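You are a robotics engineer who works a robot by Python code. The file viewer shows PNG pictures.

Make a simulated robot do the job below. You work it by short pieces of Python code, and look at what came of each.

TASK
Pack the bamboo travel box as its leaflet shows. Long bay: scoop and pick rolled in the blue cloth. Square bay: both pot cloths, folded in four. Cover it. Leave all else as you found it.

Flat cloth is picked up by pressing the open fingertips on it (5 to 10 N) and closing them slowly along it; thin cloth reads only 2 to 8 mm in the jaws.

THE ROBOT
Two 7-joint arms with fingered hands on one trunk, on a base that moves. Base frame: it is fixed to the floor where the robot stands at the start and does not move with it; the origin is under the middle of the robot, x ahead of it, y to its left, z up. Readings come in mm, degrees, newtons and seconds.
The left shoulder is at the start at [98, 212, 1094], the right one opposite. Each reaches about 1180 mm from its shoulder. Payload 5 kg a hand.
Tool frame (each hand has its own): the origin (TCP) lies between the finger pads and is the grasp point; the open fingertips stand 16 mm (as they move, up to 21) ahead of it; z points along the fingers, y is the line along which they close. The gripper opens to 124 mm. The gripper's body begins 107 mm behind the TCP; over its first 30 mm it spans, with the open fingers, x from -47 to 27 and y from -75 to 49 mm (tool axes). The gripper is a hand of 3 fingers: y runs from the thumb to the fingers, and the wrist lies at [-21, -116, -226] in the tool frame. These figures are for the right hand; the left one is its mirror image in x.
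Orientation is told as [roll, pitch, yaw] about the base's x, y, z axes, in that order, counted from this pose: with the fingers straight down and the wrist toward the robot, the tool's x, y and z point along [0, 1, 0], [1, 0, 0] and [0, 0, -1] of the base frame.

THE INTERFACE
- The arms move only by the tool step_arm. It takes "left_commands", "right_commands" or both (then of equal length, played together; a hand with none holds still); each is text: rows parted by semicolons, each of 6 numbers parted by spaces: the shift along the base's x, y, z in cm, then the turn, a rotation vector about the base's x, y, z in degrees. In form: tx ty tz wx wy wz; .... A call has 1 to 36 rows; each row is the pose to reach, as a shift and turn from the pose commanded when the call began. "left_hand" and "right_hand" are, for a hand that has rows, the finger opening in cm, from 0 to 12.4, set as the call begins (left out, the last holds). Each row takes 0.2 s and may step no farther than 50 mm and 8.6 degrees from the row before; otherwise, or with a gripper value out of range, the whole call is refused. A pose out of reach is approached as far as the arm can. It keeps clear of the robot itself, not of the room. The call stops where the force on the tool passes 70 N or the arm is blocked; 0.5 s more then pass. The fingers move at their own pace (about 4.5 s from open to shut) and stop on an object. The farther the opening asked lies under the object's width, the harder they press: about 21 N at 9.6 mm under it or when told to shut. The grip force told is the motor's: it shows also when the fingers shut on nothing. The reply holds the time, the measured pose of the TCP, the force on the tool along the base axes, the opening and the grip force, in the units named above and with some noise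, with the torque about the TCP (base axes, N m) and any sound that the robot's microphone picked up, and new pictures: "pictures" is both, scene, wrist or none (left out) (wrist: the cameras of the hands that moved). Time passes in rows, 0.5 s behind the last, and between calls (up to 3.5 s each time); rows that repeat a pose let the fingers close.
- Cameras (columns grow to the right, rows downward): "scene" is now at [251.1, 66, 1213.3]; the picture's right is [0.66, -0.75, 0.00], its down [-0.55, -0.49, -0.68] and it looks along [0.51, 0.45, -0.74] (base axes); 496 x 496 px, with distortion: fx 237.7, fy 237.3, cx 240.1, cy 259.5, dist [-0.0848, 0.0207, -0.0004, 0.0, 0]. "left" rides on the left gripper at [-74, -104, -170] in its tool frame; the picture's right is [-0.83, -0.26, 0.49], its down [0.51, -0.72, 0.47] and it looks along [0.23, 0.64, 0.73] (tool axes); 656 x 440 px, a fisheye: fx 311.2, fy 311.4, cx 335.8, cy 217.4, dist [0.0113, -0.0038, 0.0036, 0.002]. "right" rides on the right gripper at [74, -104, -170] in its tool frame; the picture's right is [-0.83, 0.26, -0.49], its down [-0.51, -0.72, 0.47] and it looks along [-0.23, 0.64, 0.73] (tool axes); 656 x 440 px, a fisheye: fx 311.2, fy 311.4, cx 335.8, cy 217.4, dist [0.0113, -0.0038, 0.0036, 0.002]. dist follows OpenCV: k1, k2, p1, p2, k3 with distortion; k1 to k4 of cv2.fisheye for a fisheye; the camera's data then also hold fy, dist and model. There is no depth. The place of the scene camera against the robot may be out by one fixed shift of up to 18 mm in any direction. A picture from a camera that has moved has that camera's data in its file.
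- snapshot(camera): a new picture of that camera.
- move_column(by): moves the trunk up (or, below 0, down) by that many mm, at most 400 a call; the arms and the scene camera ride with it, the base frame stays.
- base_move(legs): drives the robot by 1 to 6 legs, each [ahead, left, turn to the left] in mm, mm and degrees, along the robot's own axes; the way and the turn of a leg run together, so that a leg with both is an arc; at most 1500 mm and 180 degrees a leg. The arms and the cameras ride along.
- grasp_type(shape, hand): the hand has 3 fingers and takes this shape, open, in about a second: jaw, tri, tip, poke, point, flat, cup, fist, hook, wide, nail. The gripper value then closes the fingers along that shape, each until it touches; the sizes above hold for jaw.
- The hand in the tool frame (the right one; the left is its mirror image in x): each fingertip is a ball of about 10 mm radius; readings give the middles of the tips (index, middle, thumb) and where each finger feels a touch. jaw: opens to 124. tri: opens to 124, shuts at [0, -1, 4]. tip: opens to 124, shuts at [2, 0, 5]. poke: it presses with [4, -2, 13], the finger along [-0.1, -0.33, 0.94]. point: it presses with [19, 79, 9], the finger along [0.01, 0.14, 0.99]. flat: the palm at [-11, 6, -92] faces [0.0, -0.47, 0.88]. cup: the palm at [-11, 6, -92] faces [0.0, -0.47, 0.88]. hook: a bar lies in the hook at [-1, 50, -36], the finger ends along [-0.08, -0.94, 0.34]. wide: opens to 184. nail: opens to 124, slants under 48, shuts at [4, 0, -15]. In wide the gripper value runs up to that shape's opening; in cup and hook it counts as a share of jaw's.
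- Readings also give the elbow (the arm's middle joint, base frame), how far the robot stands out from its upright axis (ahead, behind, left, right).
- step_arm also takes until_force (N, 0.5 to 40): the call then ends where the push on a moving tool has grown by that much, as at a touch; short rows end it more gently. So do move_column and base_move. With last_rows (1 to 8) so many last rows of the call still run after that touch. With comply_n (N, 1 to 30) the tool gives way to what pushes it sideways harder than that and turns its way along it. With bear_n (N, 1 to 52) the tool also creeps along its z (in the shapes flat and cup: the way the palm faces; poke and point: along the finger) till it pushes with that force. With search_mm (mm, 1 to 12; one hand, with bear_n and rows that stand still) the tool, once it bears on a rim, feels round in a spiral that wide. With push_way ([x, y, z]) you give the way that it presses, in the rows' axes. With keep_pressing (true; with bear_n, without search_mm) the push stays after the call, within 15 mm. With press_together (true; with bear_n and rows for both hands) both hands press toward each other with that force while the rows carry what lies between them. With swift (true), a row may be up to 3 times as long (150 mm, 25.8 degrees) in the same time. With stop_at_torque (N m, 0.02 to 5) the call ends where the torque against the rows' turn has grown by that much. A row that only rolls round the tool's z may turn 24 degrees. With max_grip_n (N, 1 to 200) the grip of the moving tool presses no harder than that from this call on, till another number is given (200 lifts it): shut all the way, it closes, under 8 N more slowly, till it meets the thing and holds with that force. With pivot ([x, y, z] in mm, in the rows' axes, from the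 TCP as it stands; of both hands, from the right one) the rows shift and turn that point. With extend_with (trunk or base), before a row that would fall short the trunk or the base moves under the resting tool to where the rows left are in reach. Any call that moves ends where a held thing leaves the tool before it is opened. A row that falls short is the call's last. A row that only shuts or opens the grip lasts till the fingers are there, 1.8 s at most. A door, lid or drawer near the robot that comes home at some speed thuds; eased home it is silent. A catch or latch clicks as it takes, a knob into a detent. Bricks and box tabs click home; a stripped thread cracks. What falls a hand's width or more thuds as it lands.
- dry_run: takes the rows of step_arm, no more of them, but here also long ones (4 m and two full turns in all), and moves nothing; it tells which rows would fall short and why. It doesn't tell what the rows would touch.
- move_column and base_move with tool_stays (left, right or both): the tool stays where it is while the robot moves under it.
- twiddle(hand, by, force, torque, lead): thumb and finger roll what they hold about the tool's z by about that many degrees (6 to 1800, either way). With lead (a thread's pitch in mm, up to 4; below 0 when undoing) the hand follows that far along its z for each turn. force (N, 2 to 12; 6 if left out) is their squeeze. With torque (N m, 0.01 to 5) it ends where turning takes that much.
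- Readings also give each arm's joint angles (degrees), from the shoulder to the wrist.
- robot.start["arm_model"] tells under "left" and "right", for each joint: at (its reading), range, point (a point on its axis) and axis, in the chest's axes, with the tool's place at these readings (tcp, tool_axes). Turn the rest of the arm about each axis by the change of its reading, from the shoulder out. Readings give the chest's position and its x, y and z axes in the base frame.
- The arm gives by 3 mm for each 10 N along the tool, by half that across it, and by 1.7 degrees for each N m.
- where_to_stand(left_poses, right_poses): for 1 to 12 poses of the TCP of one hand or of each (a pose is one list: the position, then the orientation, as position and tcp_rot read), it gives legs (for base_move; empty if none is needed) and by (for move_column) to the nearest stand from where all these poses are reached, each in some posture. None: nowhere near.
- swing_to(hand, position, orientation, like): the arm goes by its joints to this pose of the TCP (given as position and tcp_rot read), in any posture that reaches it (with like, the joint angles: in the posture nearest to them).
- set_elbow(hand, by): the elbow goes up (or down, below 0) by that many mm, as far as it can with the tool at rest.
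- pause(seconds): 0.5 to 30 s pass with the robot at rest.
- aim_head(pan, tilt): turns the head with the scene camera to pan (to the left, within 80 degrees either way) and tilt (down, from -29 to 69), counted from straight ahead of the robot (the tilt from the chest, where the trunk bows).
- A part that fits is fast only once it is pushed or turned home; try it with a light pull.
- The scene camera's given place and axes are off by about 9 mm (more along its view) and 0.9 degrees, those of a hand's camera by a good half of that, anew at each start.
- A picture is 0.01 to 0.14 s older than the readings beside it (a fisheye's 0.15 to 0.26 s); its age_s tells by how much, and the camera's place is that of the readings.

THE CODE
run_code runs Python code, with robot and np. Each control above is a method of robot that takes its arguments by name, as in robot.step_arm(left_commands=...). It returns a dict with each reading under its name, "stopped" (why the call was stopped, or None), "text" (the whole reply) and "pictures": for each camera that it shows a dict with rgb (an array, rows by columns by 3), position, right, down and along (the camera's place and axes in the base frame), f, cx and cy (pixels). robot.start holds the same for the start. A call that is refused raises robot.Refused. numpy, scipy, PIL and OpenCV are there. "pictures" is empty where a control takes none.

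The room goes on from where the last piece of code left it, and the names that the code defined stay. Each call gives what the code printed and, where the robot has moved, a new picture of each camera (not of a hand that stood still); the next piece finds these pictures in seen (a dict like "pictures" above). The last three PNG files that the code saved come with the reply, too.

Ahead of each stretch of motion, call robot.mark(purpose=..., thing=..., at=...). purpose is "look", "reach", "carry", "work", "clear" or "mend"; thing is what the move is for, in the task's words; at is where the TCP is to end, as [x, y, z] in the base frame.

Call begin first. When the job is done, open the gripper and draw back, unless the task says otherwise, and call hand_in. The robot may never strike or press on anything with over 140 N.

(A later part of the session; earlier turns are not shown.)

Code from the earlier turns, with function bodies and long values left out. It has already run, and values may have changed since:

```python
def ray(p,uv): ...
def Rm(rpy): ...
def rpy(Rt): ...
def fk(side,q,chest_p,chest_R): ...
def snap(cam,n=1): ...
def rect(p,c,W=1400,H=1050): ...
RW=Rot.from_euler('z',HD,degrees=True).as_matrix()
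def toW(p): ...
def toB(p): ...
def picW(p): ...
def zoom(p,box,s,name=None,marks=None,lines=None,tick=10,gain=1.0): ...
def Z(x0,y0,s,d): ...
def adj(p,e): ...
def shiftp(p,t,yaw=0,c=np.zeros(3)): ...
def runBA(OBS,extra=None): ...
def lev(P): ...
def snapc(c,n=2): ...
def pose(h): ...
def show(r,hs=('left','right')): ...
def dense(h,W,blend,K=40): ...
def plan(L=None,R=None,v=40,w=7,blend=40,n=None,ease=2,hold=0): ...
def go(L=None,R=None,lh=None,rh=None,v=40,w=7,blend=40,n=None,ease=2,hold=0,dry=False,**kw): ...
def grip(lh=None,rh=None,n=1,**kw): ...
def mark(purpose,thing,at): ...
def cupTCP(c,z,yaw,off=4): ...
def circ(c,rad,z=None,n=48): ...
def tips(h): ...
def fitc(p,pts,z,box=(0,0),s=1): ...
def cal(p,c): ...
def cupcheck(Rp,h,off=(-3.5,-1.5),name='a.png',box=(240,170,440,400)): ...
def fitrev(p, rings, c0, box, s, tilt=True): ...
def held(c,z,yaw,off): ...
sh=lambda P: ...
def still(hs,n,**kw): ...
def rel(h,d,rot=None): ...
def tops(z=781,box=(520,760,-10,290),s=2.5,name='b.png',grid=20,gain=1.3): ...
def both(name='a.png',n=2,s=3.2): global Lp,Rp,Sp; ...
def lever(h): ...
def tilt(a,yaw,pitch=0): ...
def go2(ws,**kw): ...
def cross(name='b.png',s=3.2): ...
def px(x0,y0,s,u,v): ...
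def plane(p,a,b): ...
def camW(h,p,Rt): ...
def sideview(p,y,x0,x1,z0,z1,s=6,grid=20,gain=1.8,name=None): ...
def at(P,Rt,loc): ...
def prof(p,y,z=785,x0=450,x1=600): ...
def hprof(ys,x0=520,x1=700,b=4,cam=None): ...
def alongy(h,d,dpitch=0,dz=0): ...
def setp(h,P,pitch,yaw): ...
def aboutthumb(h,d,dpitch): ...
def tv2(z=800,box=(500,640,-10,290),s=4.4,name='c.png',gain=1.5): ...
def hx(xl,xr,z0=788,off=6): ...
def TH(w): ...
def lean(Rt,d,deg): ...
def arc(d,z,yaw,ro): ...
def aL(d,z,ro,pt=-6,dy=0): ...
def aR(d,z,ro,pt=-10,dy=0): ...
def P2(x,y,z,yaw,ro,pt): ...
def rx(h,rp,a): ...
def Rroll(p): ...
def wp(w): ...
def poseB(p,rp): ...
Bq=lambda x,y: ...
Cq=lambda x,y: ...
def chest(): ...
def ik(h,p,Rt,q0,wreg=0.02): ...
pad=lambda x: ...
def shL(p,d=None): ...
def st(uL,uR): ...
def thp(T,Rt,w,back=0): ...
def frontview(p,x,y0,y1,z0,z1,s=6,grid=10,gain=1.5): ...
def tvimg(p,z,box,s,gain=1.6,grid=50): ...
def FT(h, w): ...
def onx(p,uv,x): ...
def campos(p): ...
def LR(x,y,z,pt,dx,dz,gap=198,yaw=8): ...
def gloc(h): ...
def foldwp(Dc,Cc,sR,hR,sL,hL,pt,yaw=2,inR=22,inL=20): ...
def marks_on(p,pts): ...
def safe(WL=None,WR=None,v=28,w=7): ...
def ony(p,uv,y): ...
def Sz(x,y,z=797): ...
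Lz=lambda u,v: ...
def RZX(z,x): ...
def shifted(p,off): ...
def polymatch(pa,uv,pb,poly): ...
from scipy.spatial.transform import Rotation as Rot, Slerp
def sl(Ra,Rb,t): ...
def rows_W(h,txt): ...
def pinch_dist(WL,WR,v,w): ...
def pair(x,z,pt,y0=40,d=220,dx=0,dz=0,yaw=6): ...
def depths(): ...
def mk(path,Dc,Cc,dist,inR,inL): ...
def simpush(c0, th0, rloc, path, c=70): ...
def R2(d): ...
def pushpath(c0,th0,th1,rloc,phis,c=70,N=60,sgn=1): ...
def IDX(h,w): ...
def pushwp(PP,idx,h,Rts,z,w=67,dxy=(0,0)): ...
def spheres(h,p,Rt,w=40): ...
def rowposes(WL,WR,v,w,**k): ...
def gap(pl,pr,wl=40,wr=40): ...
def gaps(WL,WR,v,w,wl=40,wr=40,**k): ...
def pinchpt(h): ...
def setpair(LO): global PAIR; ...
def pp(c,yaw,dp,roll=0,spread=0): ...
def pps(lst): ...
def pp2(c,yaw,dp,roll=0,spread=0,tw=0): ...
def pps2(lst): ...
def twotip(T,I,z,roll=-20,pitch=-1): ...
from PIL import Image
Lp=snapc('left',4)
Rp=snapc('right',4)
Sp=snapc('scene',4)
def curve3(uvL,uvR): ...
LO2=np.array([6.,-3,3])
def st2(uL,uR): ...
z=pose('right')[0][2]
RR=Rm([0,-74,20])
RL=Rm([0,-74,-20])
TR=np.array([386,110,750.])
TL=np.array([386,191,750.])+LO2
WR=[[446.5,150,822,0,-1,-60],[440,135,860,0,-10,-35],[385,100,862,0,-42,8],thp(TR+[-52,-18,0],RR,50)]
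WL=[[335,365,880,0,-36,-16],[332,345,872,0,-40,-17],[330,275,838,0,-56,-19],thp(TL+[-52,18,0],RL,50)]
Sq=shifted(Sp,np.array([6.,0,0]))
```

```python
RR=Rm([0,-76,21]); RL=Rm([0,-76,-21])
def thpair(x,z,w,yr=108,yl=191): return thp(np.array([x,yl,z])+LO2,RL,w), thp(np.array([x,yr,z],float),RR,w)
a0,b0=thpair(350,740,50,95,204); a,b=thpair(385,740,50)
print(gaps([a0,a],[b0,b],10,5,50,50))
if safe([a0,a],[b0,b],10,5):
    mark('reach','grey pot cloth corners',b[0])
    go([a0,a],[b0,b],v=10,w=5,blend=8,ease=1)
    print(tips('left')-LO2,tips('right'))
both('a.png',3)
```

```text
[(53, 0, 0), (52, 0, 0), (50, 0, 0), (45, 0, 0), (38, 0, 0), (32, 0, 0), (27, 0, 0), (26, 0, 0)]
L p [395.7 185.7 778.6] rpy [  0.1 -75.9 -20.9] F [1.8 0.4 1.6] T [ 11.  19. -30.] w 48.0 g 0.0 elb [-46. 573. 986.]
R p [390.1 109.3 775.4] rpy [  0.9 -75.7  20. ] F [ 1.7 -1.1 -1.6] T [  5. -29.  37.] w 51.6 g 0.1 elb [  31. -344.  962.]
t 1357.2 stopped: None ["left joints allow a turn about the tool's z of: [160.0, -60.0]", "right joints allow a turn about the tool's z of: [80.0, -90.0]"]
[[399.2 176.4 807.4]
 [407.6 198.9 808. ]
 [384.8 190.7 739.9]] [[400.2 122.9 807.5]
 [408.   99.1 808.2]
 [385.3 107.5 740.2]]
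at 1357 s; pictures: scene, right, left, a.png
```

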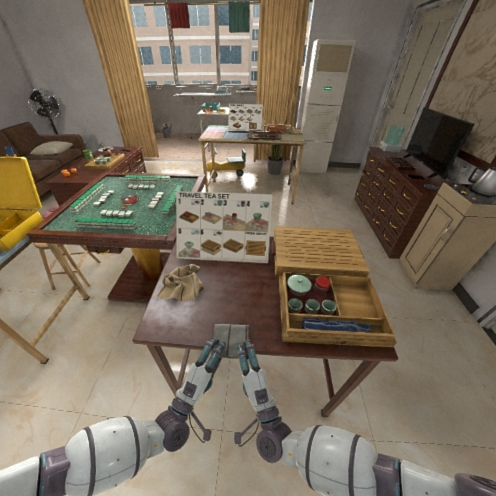

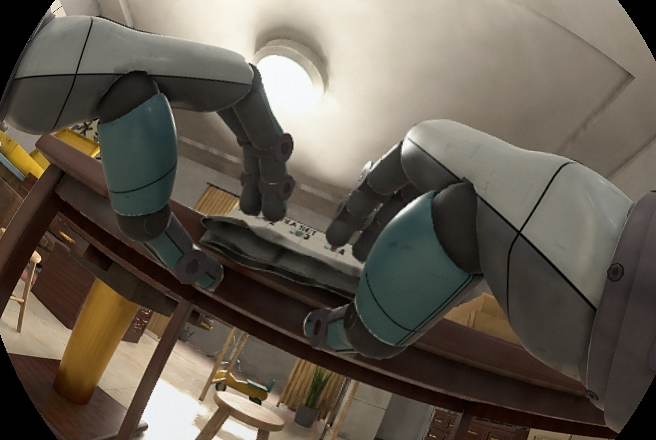

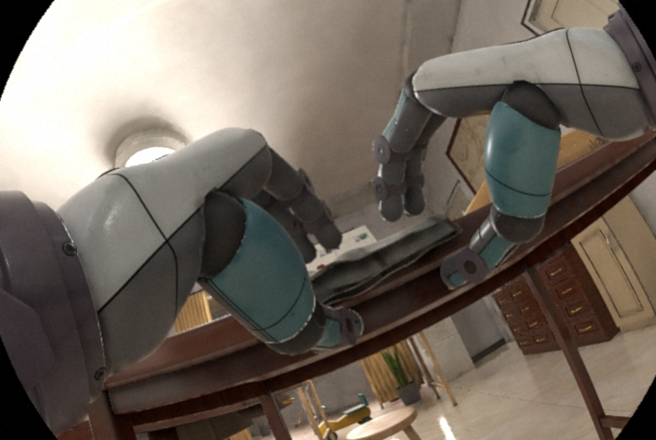

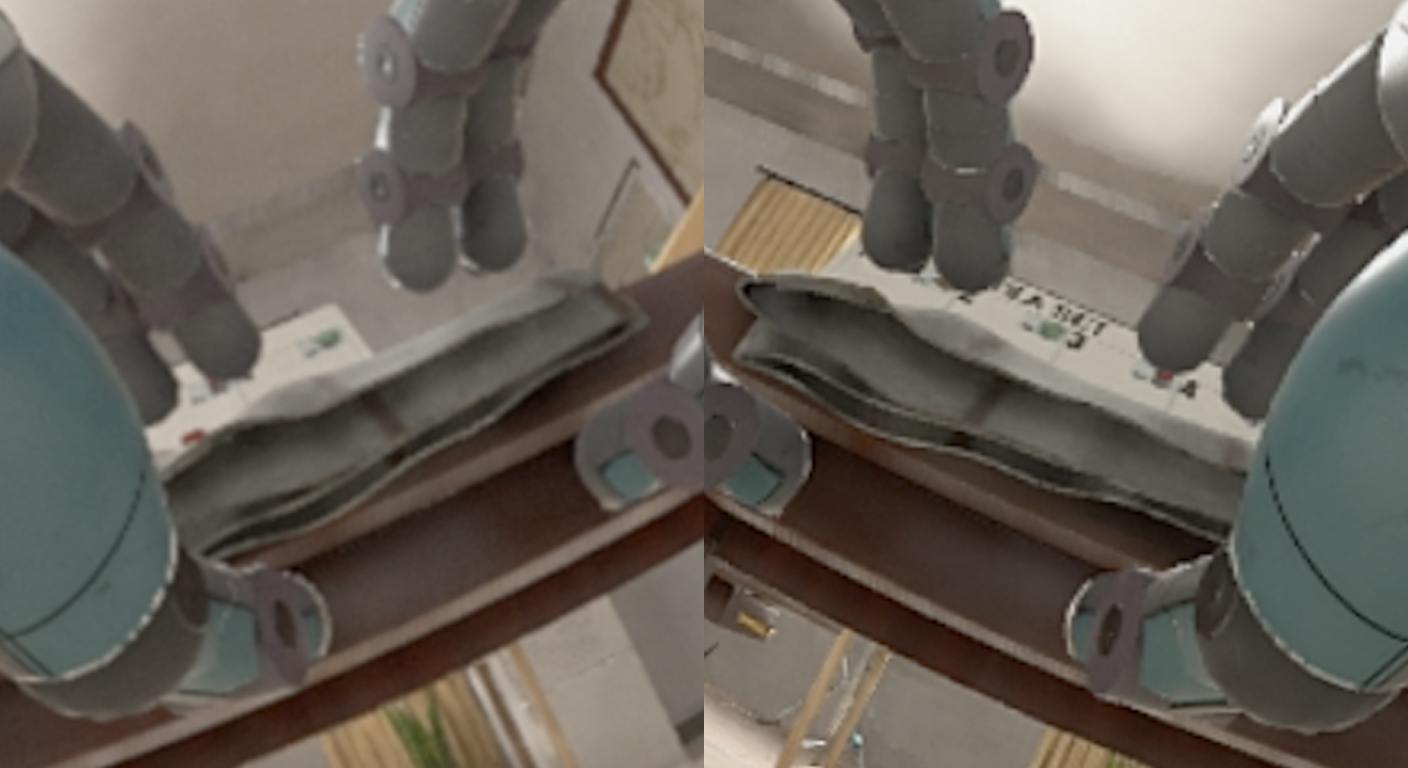

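```python
seq=[thpair(386,757,44),thpair(386,771,33),thpair(386,776,20),thpair(386,776,3)]
WL=[s[0] for s in seq]; WR=[s[1] for s in seq]
print([w[0].round(1) for w in WR])
mark('work','grey pot cloth',WR[-1][0])
def rows_direct(WL,WR,idx):
    out={}
    for h,W in (('left',WL),('right',WR)):
        if W is None: continue
        p0,Ra=pose(h); Pp=np.array([p0]+[w[0] for w in W]); Qs=Slerp(np.arange(len(W)+1),Rot.from_matrix([Ra]+[w[1] for w in W]))
        X=np.stack([np.interp(idx,np.arange(len(Pp)),Pp[:,i]) for i in range(3)],1)
        rows=np.c_[(X-p0)@RW.T/10,np.degrees((Qs(idx)*Rot.from_matrix(Ra).inv()).as_rotvec())@RW.T]
        out[h+'_commands']='; '.join(' '.join('%.3f'%a for a in row) for row in rows)
    return out
r=robot.step_arm(**rows_direct(WL,WR,[0.5,1,1.5,2,2.5,3,3.33,3.67,4,4,4]),left_hand=0,right_hand=0,max_grip_n=16); show(r)
print(tips('left')-LO2,tips('right'))
both('a.png',3)
Sq=shifted(Sp,np.array([6.,0,0]))
Image.fromarray(tvimg(Sq,786,(350,550,40,260),3.5,gain=1.6,grid=20)).save('s.png')
c0,yaw0=setpair(LO2)
```

```text
[array([390. , 109.5, 789.9]), array([388.8, 109.1, 798.6]), array([387.3, 108.5, 797.3]), array([385.4, 107.8, 789. ])]
L p [390.7 188.4 794.2] rpy [ -0.2 -76.2 -21.1] F [0.6 0.4 8.5] T [  7.  11. -35.] w 1.9 g 16.5 elb [-49. 584. 994.]
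R p [384.1 107.7 789.7] rpy [  0.4 -76.3  21. ] F [ 2.2 -0.9  1. ] T [ 10. -38.  44.] w 0.0 g 16.1 elb [  29. -352.  966.]
t 1359.9 stopped: None ["left joints allow a turn about the tool's z of: [160.0, -200.0]", "right joints allow a turn about the tool's z of: [90.0, -150.0]"]
[[387.  182.  792.1]
 [395.5 204.  793.4]
 [383.  191.5 771.5]] [[388.  118.8 793.9]
 [396.2  95.6 794.1]
 [385.  108.1 772.2]]
centre [387.8 149.9 782.6] yaw 1.0 roll -0.6 d 84.6
at 1360 s; pictures: scene, right, left, a.png, s.png
```

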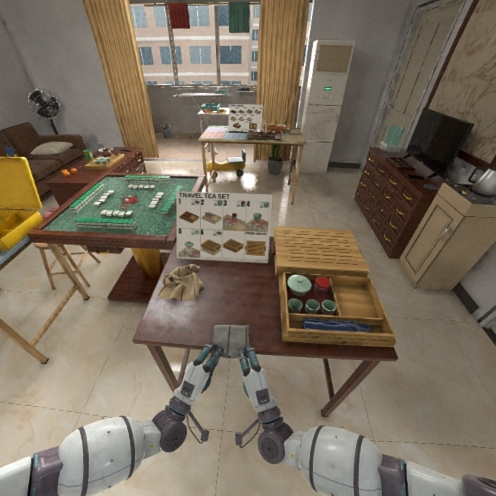

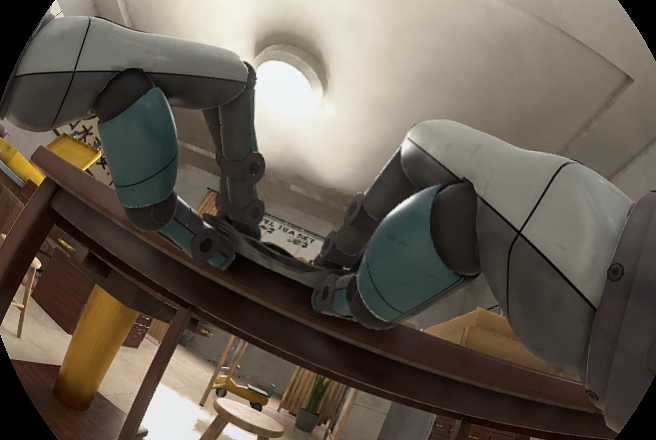

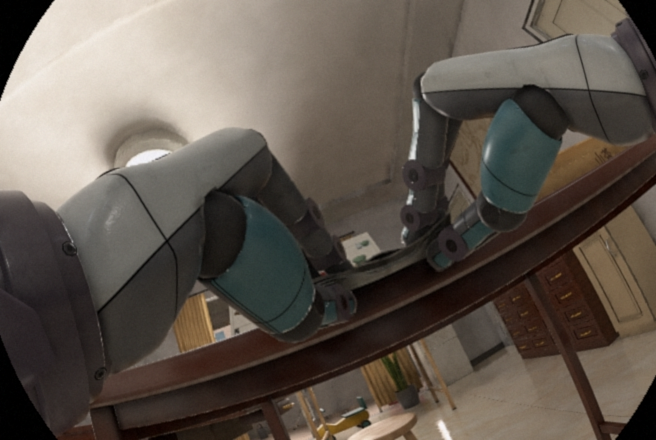

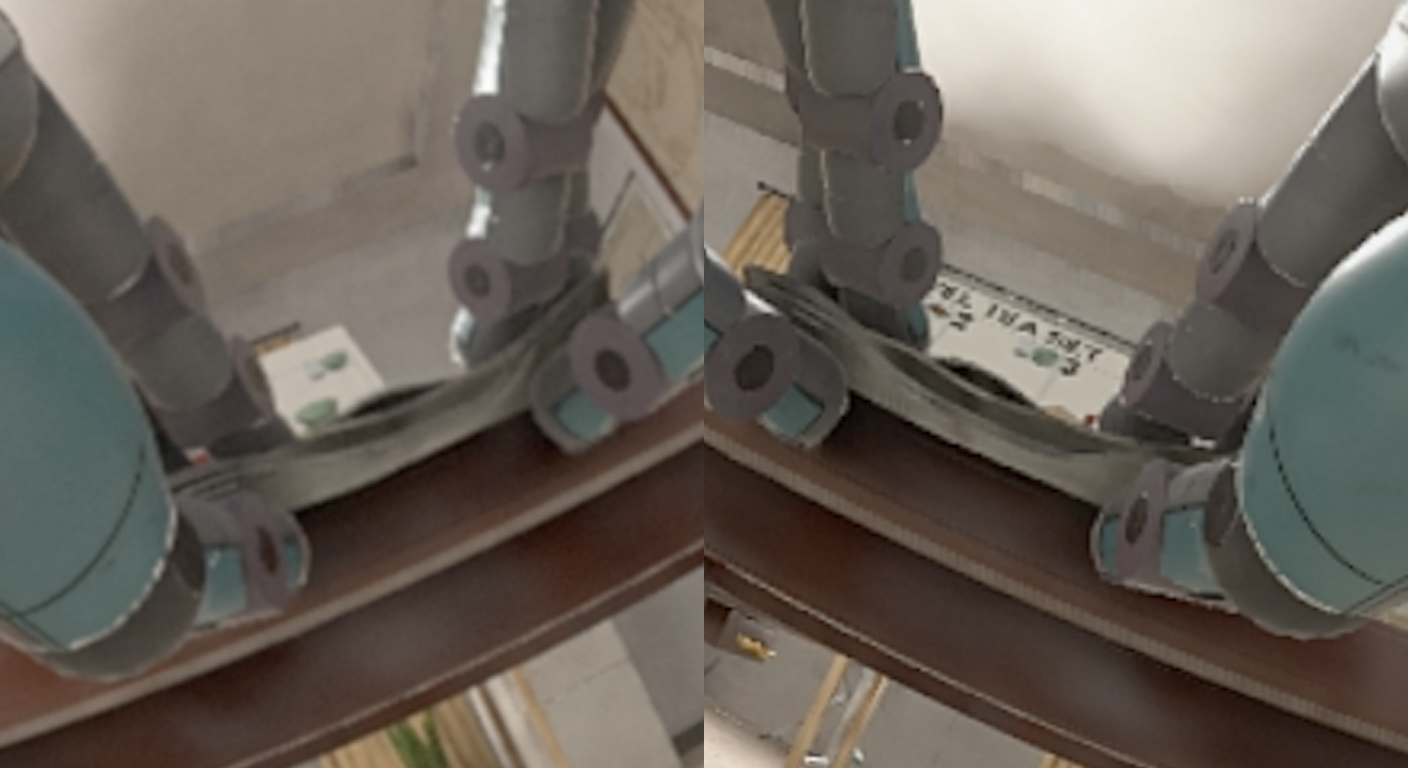

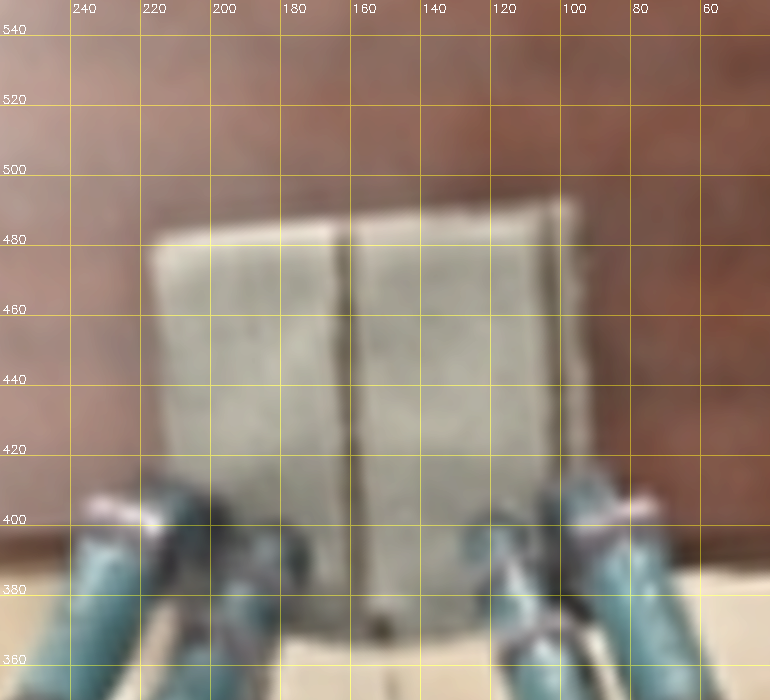

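```python
lst=[((388,150,805),1,3,0,-1),((410,140,870),0,16,0,-2),((470,110,955),0,32,0,-3)]
WL,WR=pps(lst)
print(gaps(WL,WR,18,6,2,2)[::3])
if safe(WL,WR,18,6):
    mark('carry','grey pot cloth',WR[-1][0])
    go(WL,WR,v=[10,20,22],w=6,blend=15)
both('a.png',3)
Image.fromarray(zoom(Sp,(170,250,340,370),5.5,gain=1.7,tick=0)).save('s.png')
Image.fromarray(np.hstack([zoom(Lp,(290,170,560,440),3.3,gain=1.7,tick=20),zoom(Rp,(110,170,380,440),3.3,gain=1.7,tick=20)])).save('b.png')
```

```text
[(32, 0, 0), (30, 0, 0), (30, 0, 0), (29, 0, 0), (29, 0, 0)]
L p [478.8 147.  965.2] rpy [-15.7 -45.   -8.2] F [1.2 0.5 1.1] T [  5.  23. -24.] w 0.0 g 16.0 elb [  27.  635. 1063.]
R p [470.   69.4 963. ] rpy [ 15.7 -44.9   5.9] F [ 1.3 -0.2 -1.4] T [  8. -12.  17.] w 0.0 g 15.8 elb [  82. -445. 1058.]
t 1363.3 stopped: None ["left joints allow a turn about the tool's z of: [290.0, -140.0]", "right joints allow a turn about the tool's z of: [150.0, -140.0]"]
at 1364 s; pictures: scene, right, left, a.png, s.png, b.png
```

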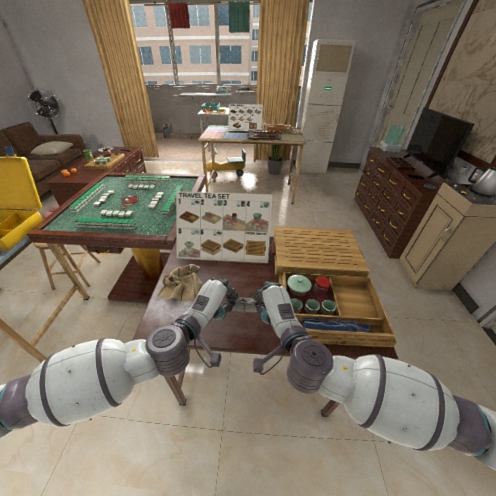

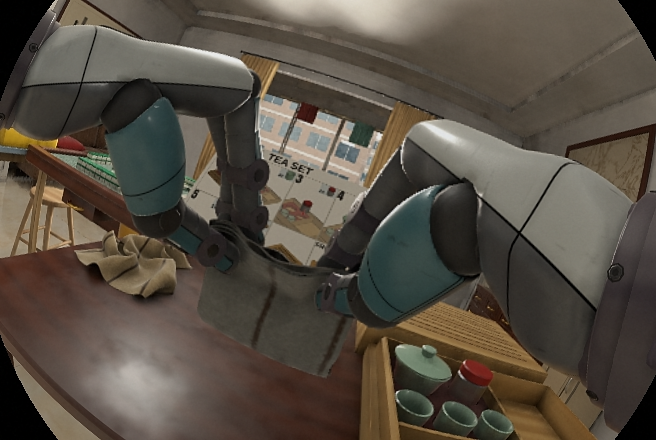

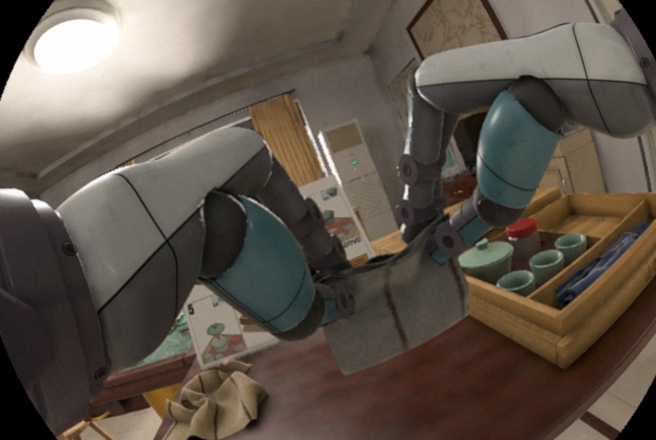

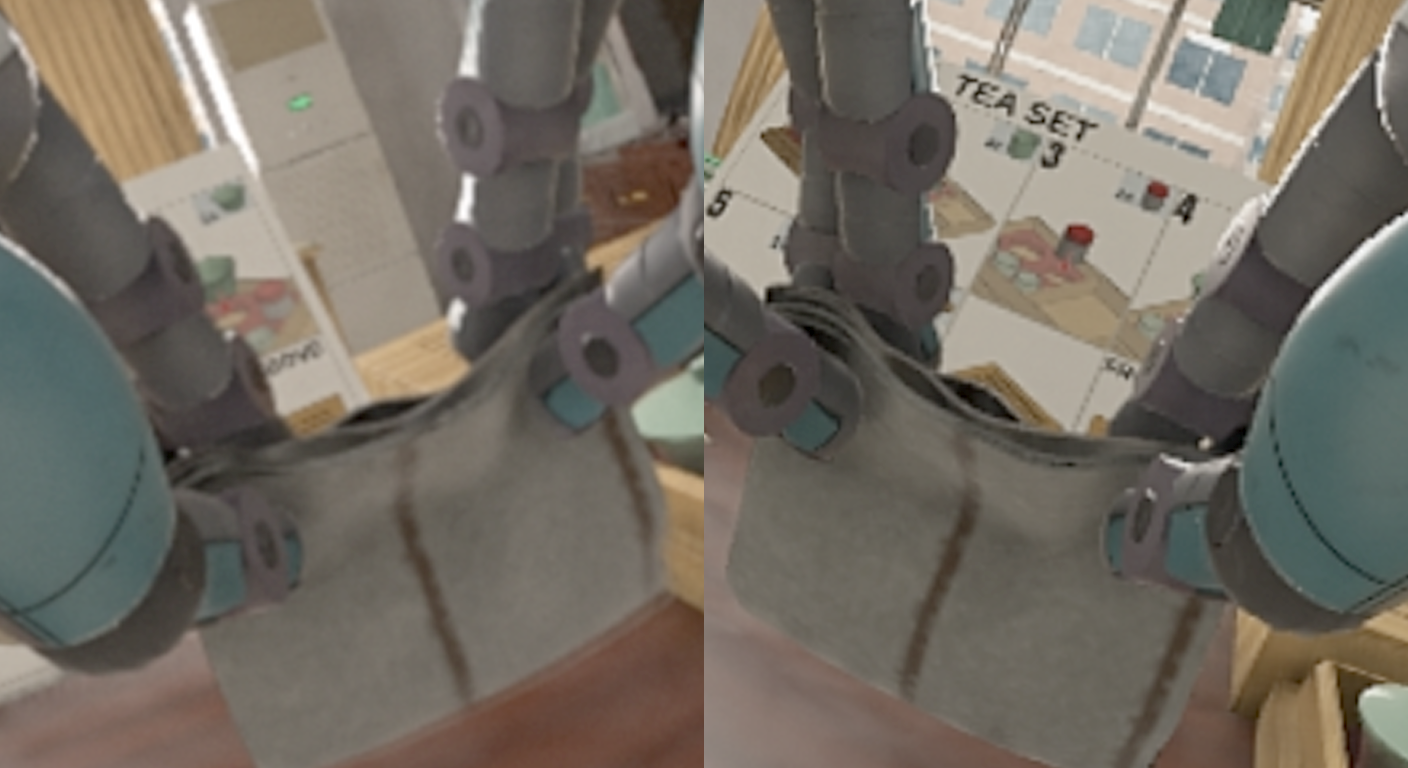

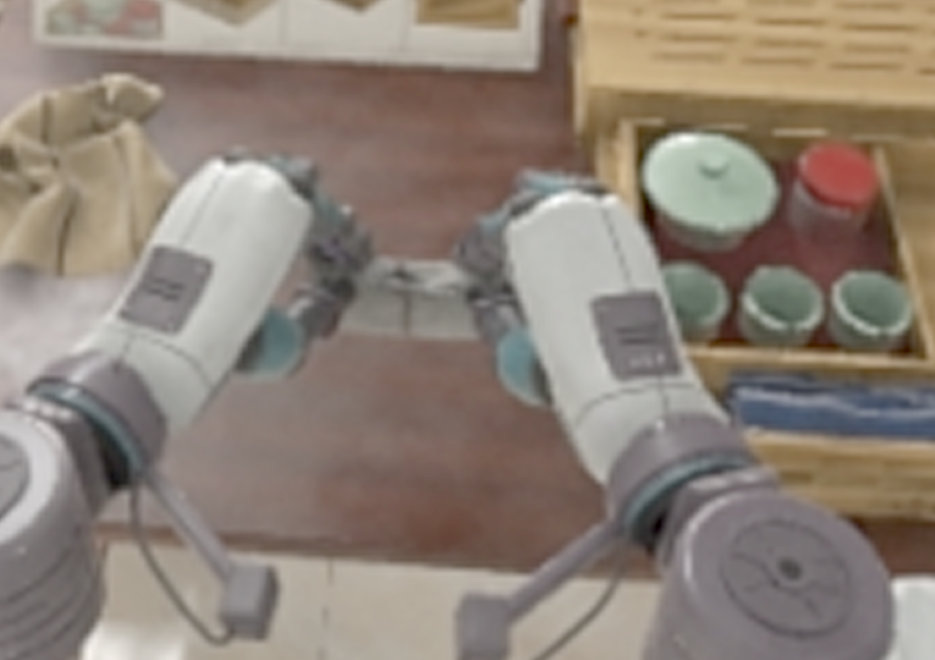

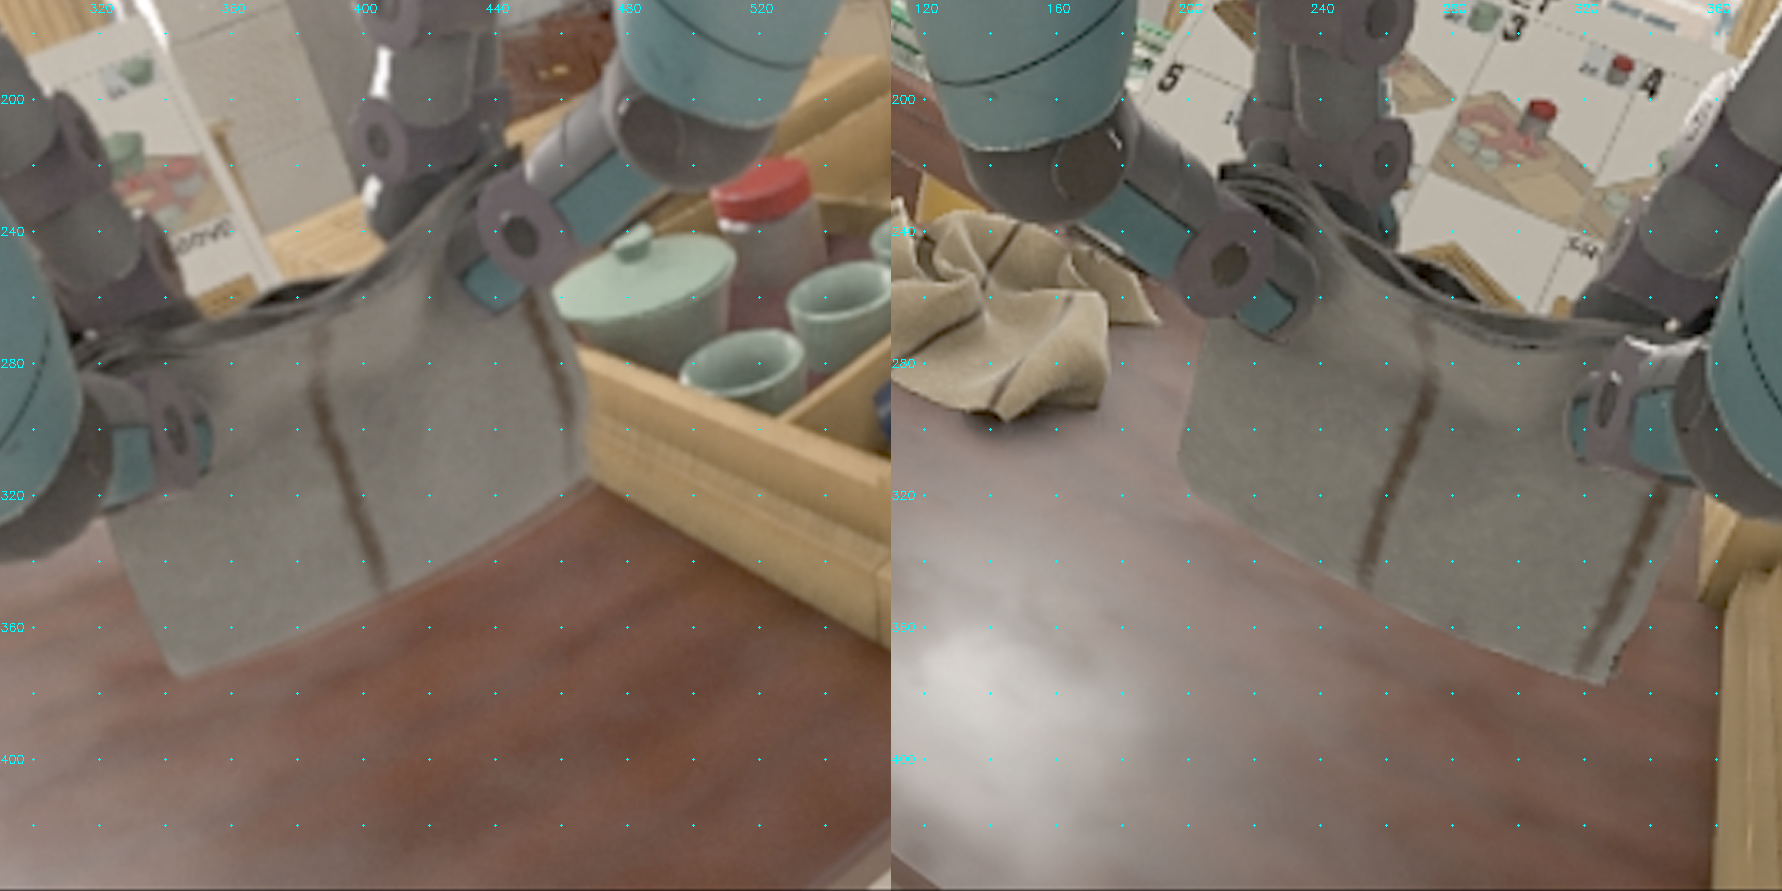

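```python
mark('carry','grey pot cloth',(470,-316,963))
r=robot.base_move(legs=[[0,-385,0]]); show(r)
both('a.png',4)
Sq=shifted(Sp,np.array([6.,0,0]))
Image.fromarray(np.hstack([zoom(Lp,(290,170,560,440),3.3,gain=1.7,tick=20),zoom(Rp,(110,170,480,440),3.3,gain=1.7,tick=20)])).save('b.png')
Image.fromarray(np.hstack([tvimg(shL(Lp),830,(430,760,-420,-180),2.4,gain=1.5,grid=20),tvimg(Rp,830,(430,760,-420,-180),2.4,gain=1.5,grid=20),tvimg(Sq,830,(430,760,-420,-180),2.4,gain=1.5,grid=20)])).save('s.png')
print(toW(np.r_[r['robot x, y, heading'][:2],0]),r['robot x, y, heading'])
```

```text
L p [ 482.1 -238.4  964.9] rpy [-15.6 -45.   -8.3] F [1.6 0.1 1.1] T [  7.  25. -22.] w 0.0 g 16.0 elb [  31.  251. 1062.]
R p [ 473.2 -316.7  962.8] rpy [ 15.8 -45.    5.7] F [ 1.4 -0.7 -1.5] T [ 11. -11.  24.] w 0.0 g 16.1 elb [  84. -829. 1058.]
t 1367.7 stopped: None []
[-110.1 -303.     0. ] [305.9, 1283.3, -77.7]
at 1368 s; pictures: scene, right, left, a.png, s.png
```

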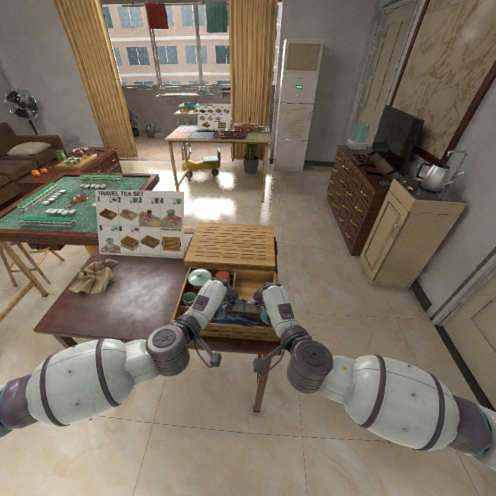

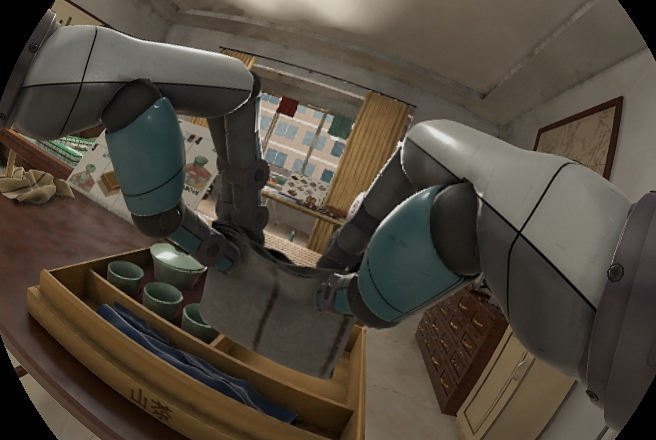

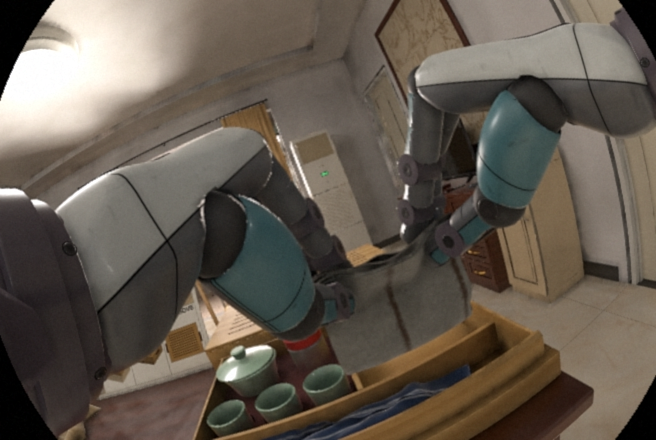

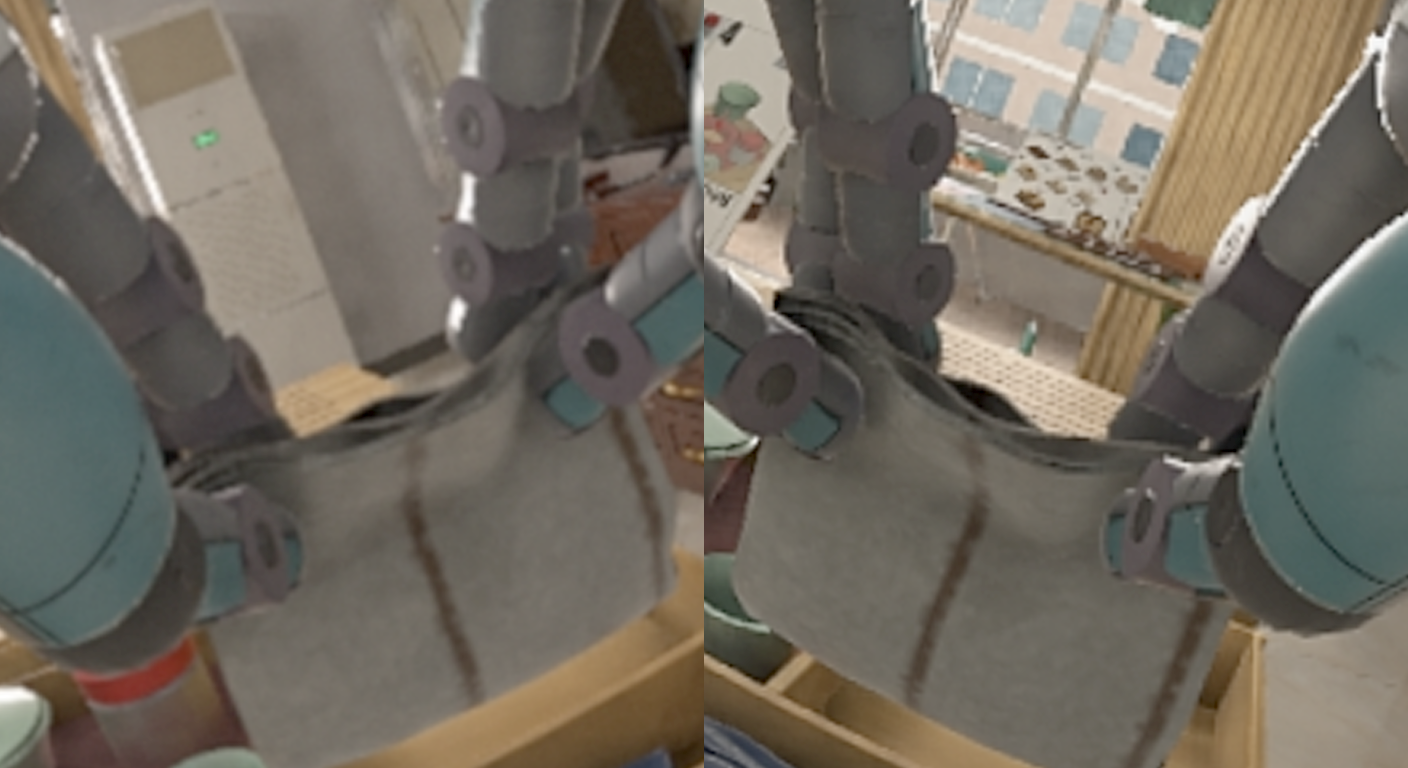

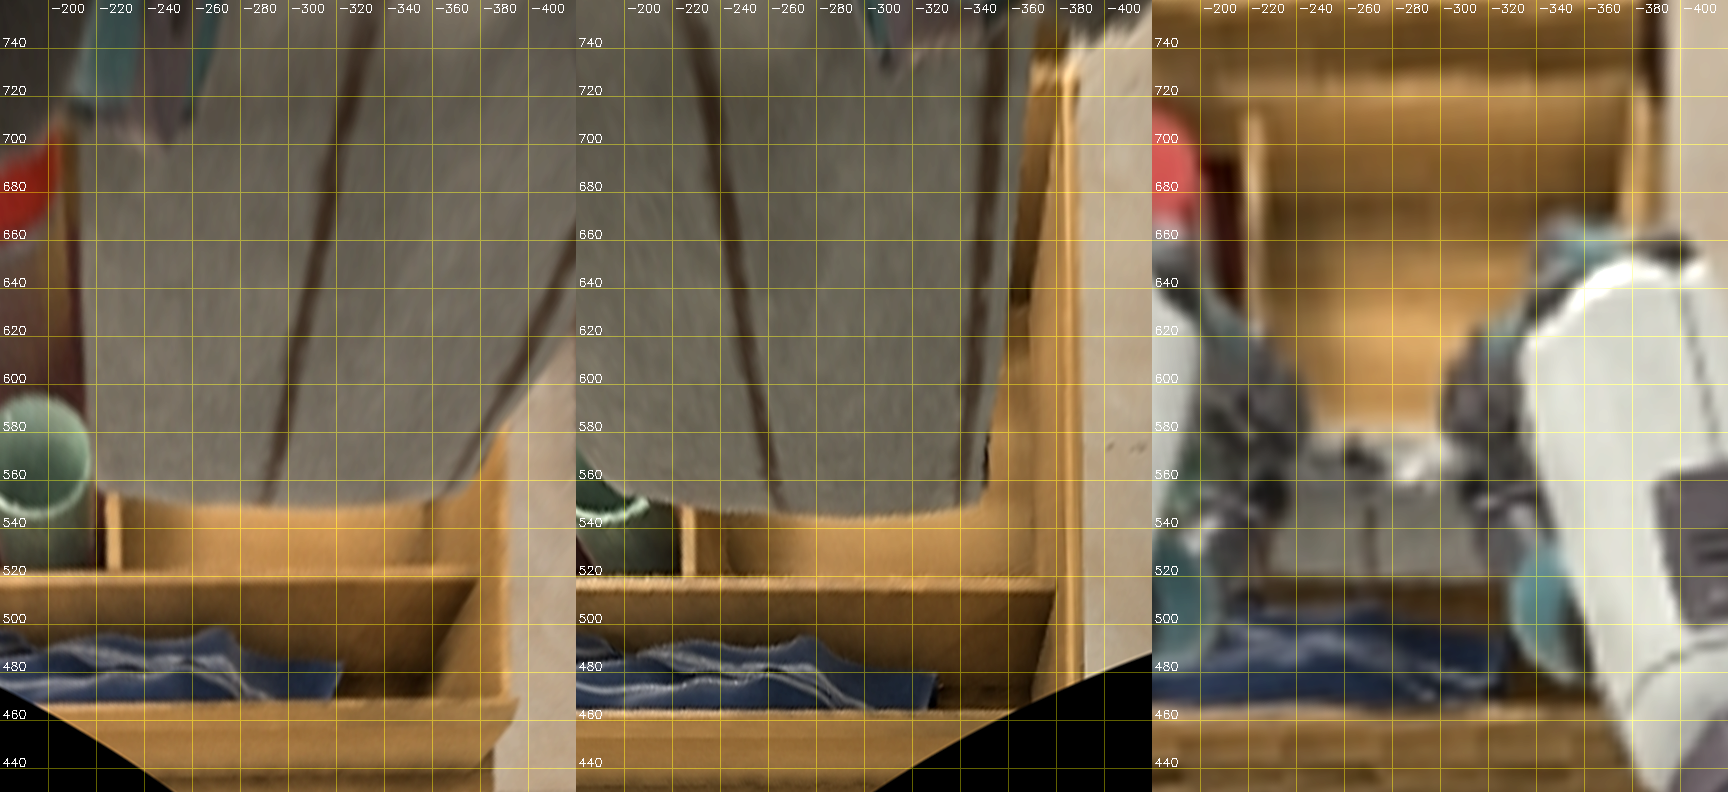

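```python
Ls=shifted(Lp,LO2); pr,Rr=pose('right')
def ontool(p,uv,pose_,xt):
    d=ray(p,uv); c=p['position']; n=pose_[1][:,0]; t=(xt-(c-pose_[0])@n)/(d@n); return pose_[1].T@(c+t*d-pose_[0])
for uv in [(448,239),(497,210),(520,160),(407,168),(404,213)]: print(uv,ontool(Ls,uv,(pr,Rr),11 if uv[0]>420 else 20).round(0))
print(st2((408,349),(254,348)),st((408,349),(254,348)))
c0,yaw0=setpair(LO2)
```

```text
(448, 239) [ 11. -22. -18.]
(497, 210) [ 11. -40. -58.]
(520, 160) [ 11. -38. -89.]
(407, 168) [ 20.  25. -41.]
(404, 213) [ 20.  13. -11.]
(array([ 491.2, -274.3,  870.8]), array([1.1, 1.1])) (array([ 480.5, -276.1,  876.7]), array([0.3, 0.3]))
centre [ 473.2 -276.1  954.2] yaw 0.8 roll -2.3 d 83.6
at 1368 s; pictures: none, as the robot has not moved
```

```python
lst=[((585,-304,938),0.5,0,-1.5,0),((650,-305,902),0.5,-2,-1,0),((677,-305,882),0.5,-3,-1,0),((655,-305,866),0.5,-3,-1,0),((626,-305,848),0.5,-1,-1,0)]
WL,WR=pps(lst)
if safe(WL,WR,18,6):
    mark('carry','grey pot cloth',WR[-1][0])
    go(WL,WR,v=[26,16,9,9,9],w=6,blend=10)
both('a.png',3)
Sq=shifted(Sp,np.array([6.,0,0]))
Image.fromarray(np.hstack([zoom(Lp,(290,170,560,440),3.3,gain=1.7,tick=20),zoom(Rp,(150,170,420,440),3.3,gain=1.7,tick=20)])).save('b.png')
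Image.fromarray(zoom(Sp,(190,245,310,345),8,gain=1.7,tick=0)).save('s.png')
```

```text
L p [ 635.1 -267.   859.9] rpy [-13.8 -46.   -9.9] F [1.4 0.4 1.5] T [  8.  30. -25.] w 0.0 g 16.6 elb [ 89. 137. 995.]
R p [ 625.7 -344.8  856.4] rpy [ 17.5 -46.    4.4] F [ 1.5 -0.4 -1.5] T [  9. -14.  21.] w 0.0 g 16.3 elb [ 114. -770. 1025.]
t 1372.6 stopped: None ["left joints allow a turn about the tool's z of: [290.0, -200.0]", "right joints allow a turn about the tool's z of: [200.0, -130.0]"]
at 1373 s; pictures: scene, right, left, a.png, b.png, s.png
```

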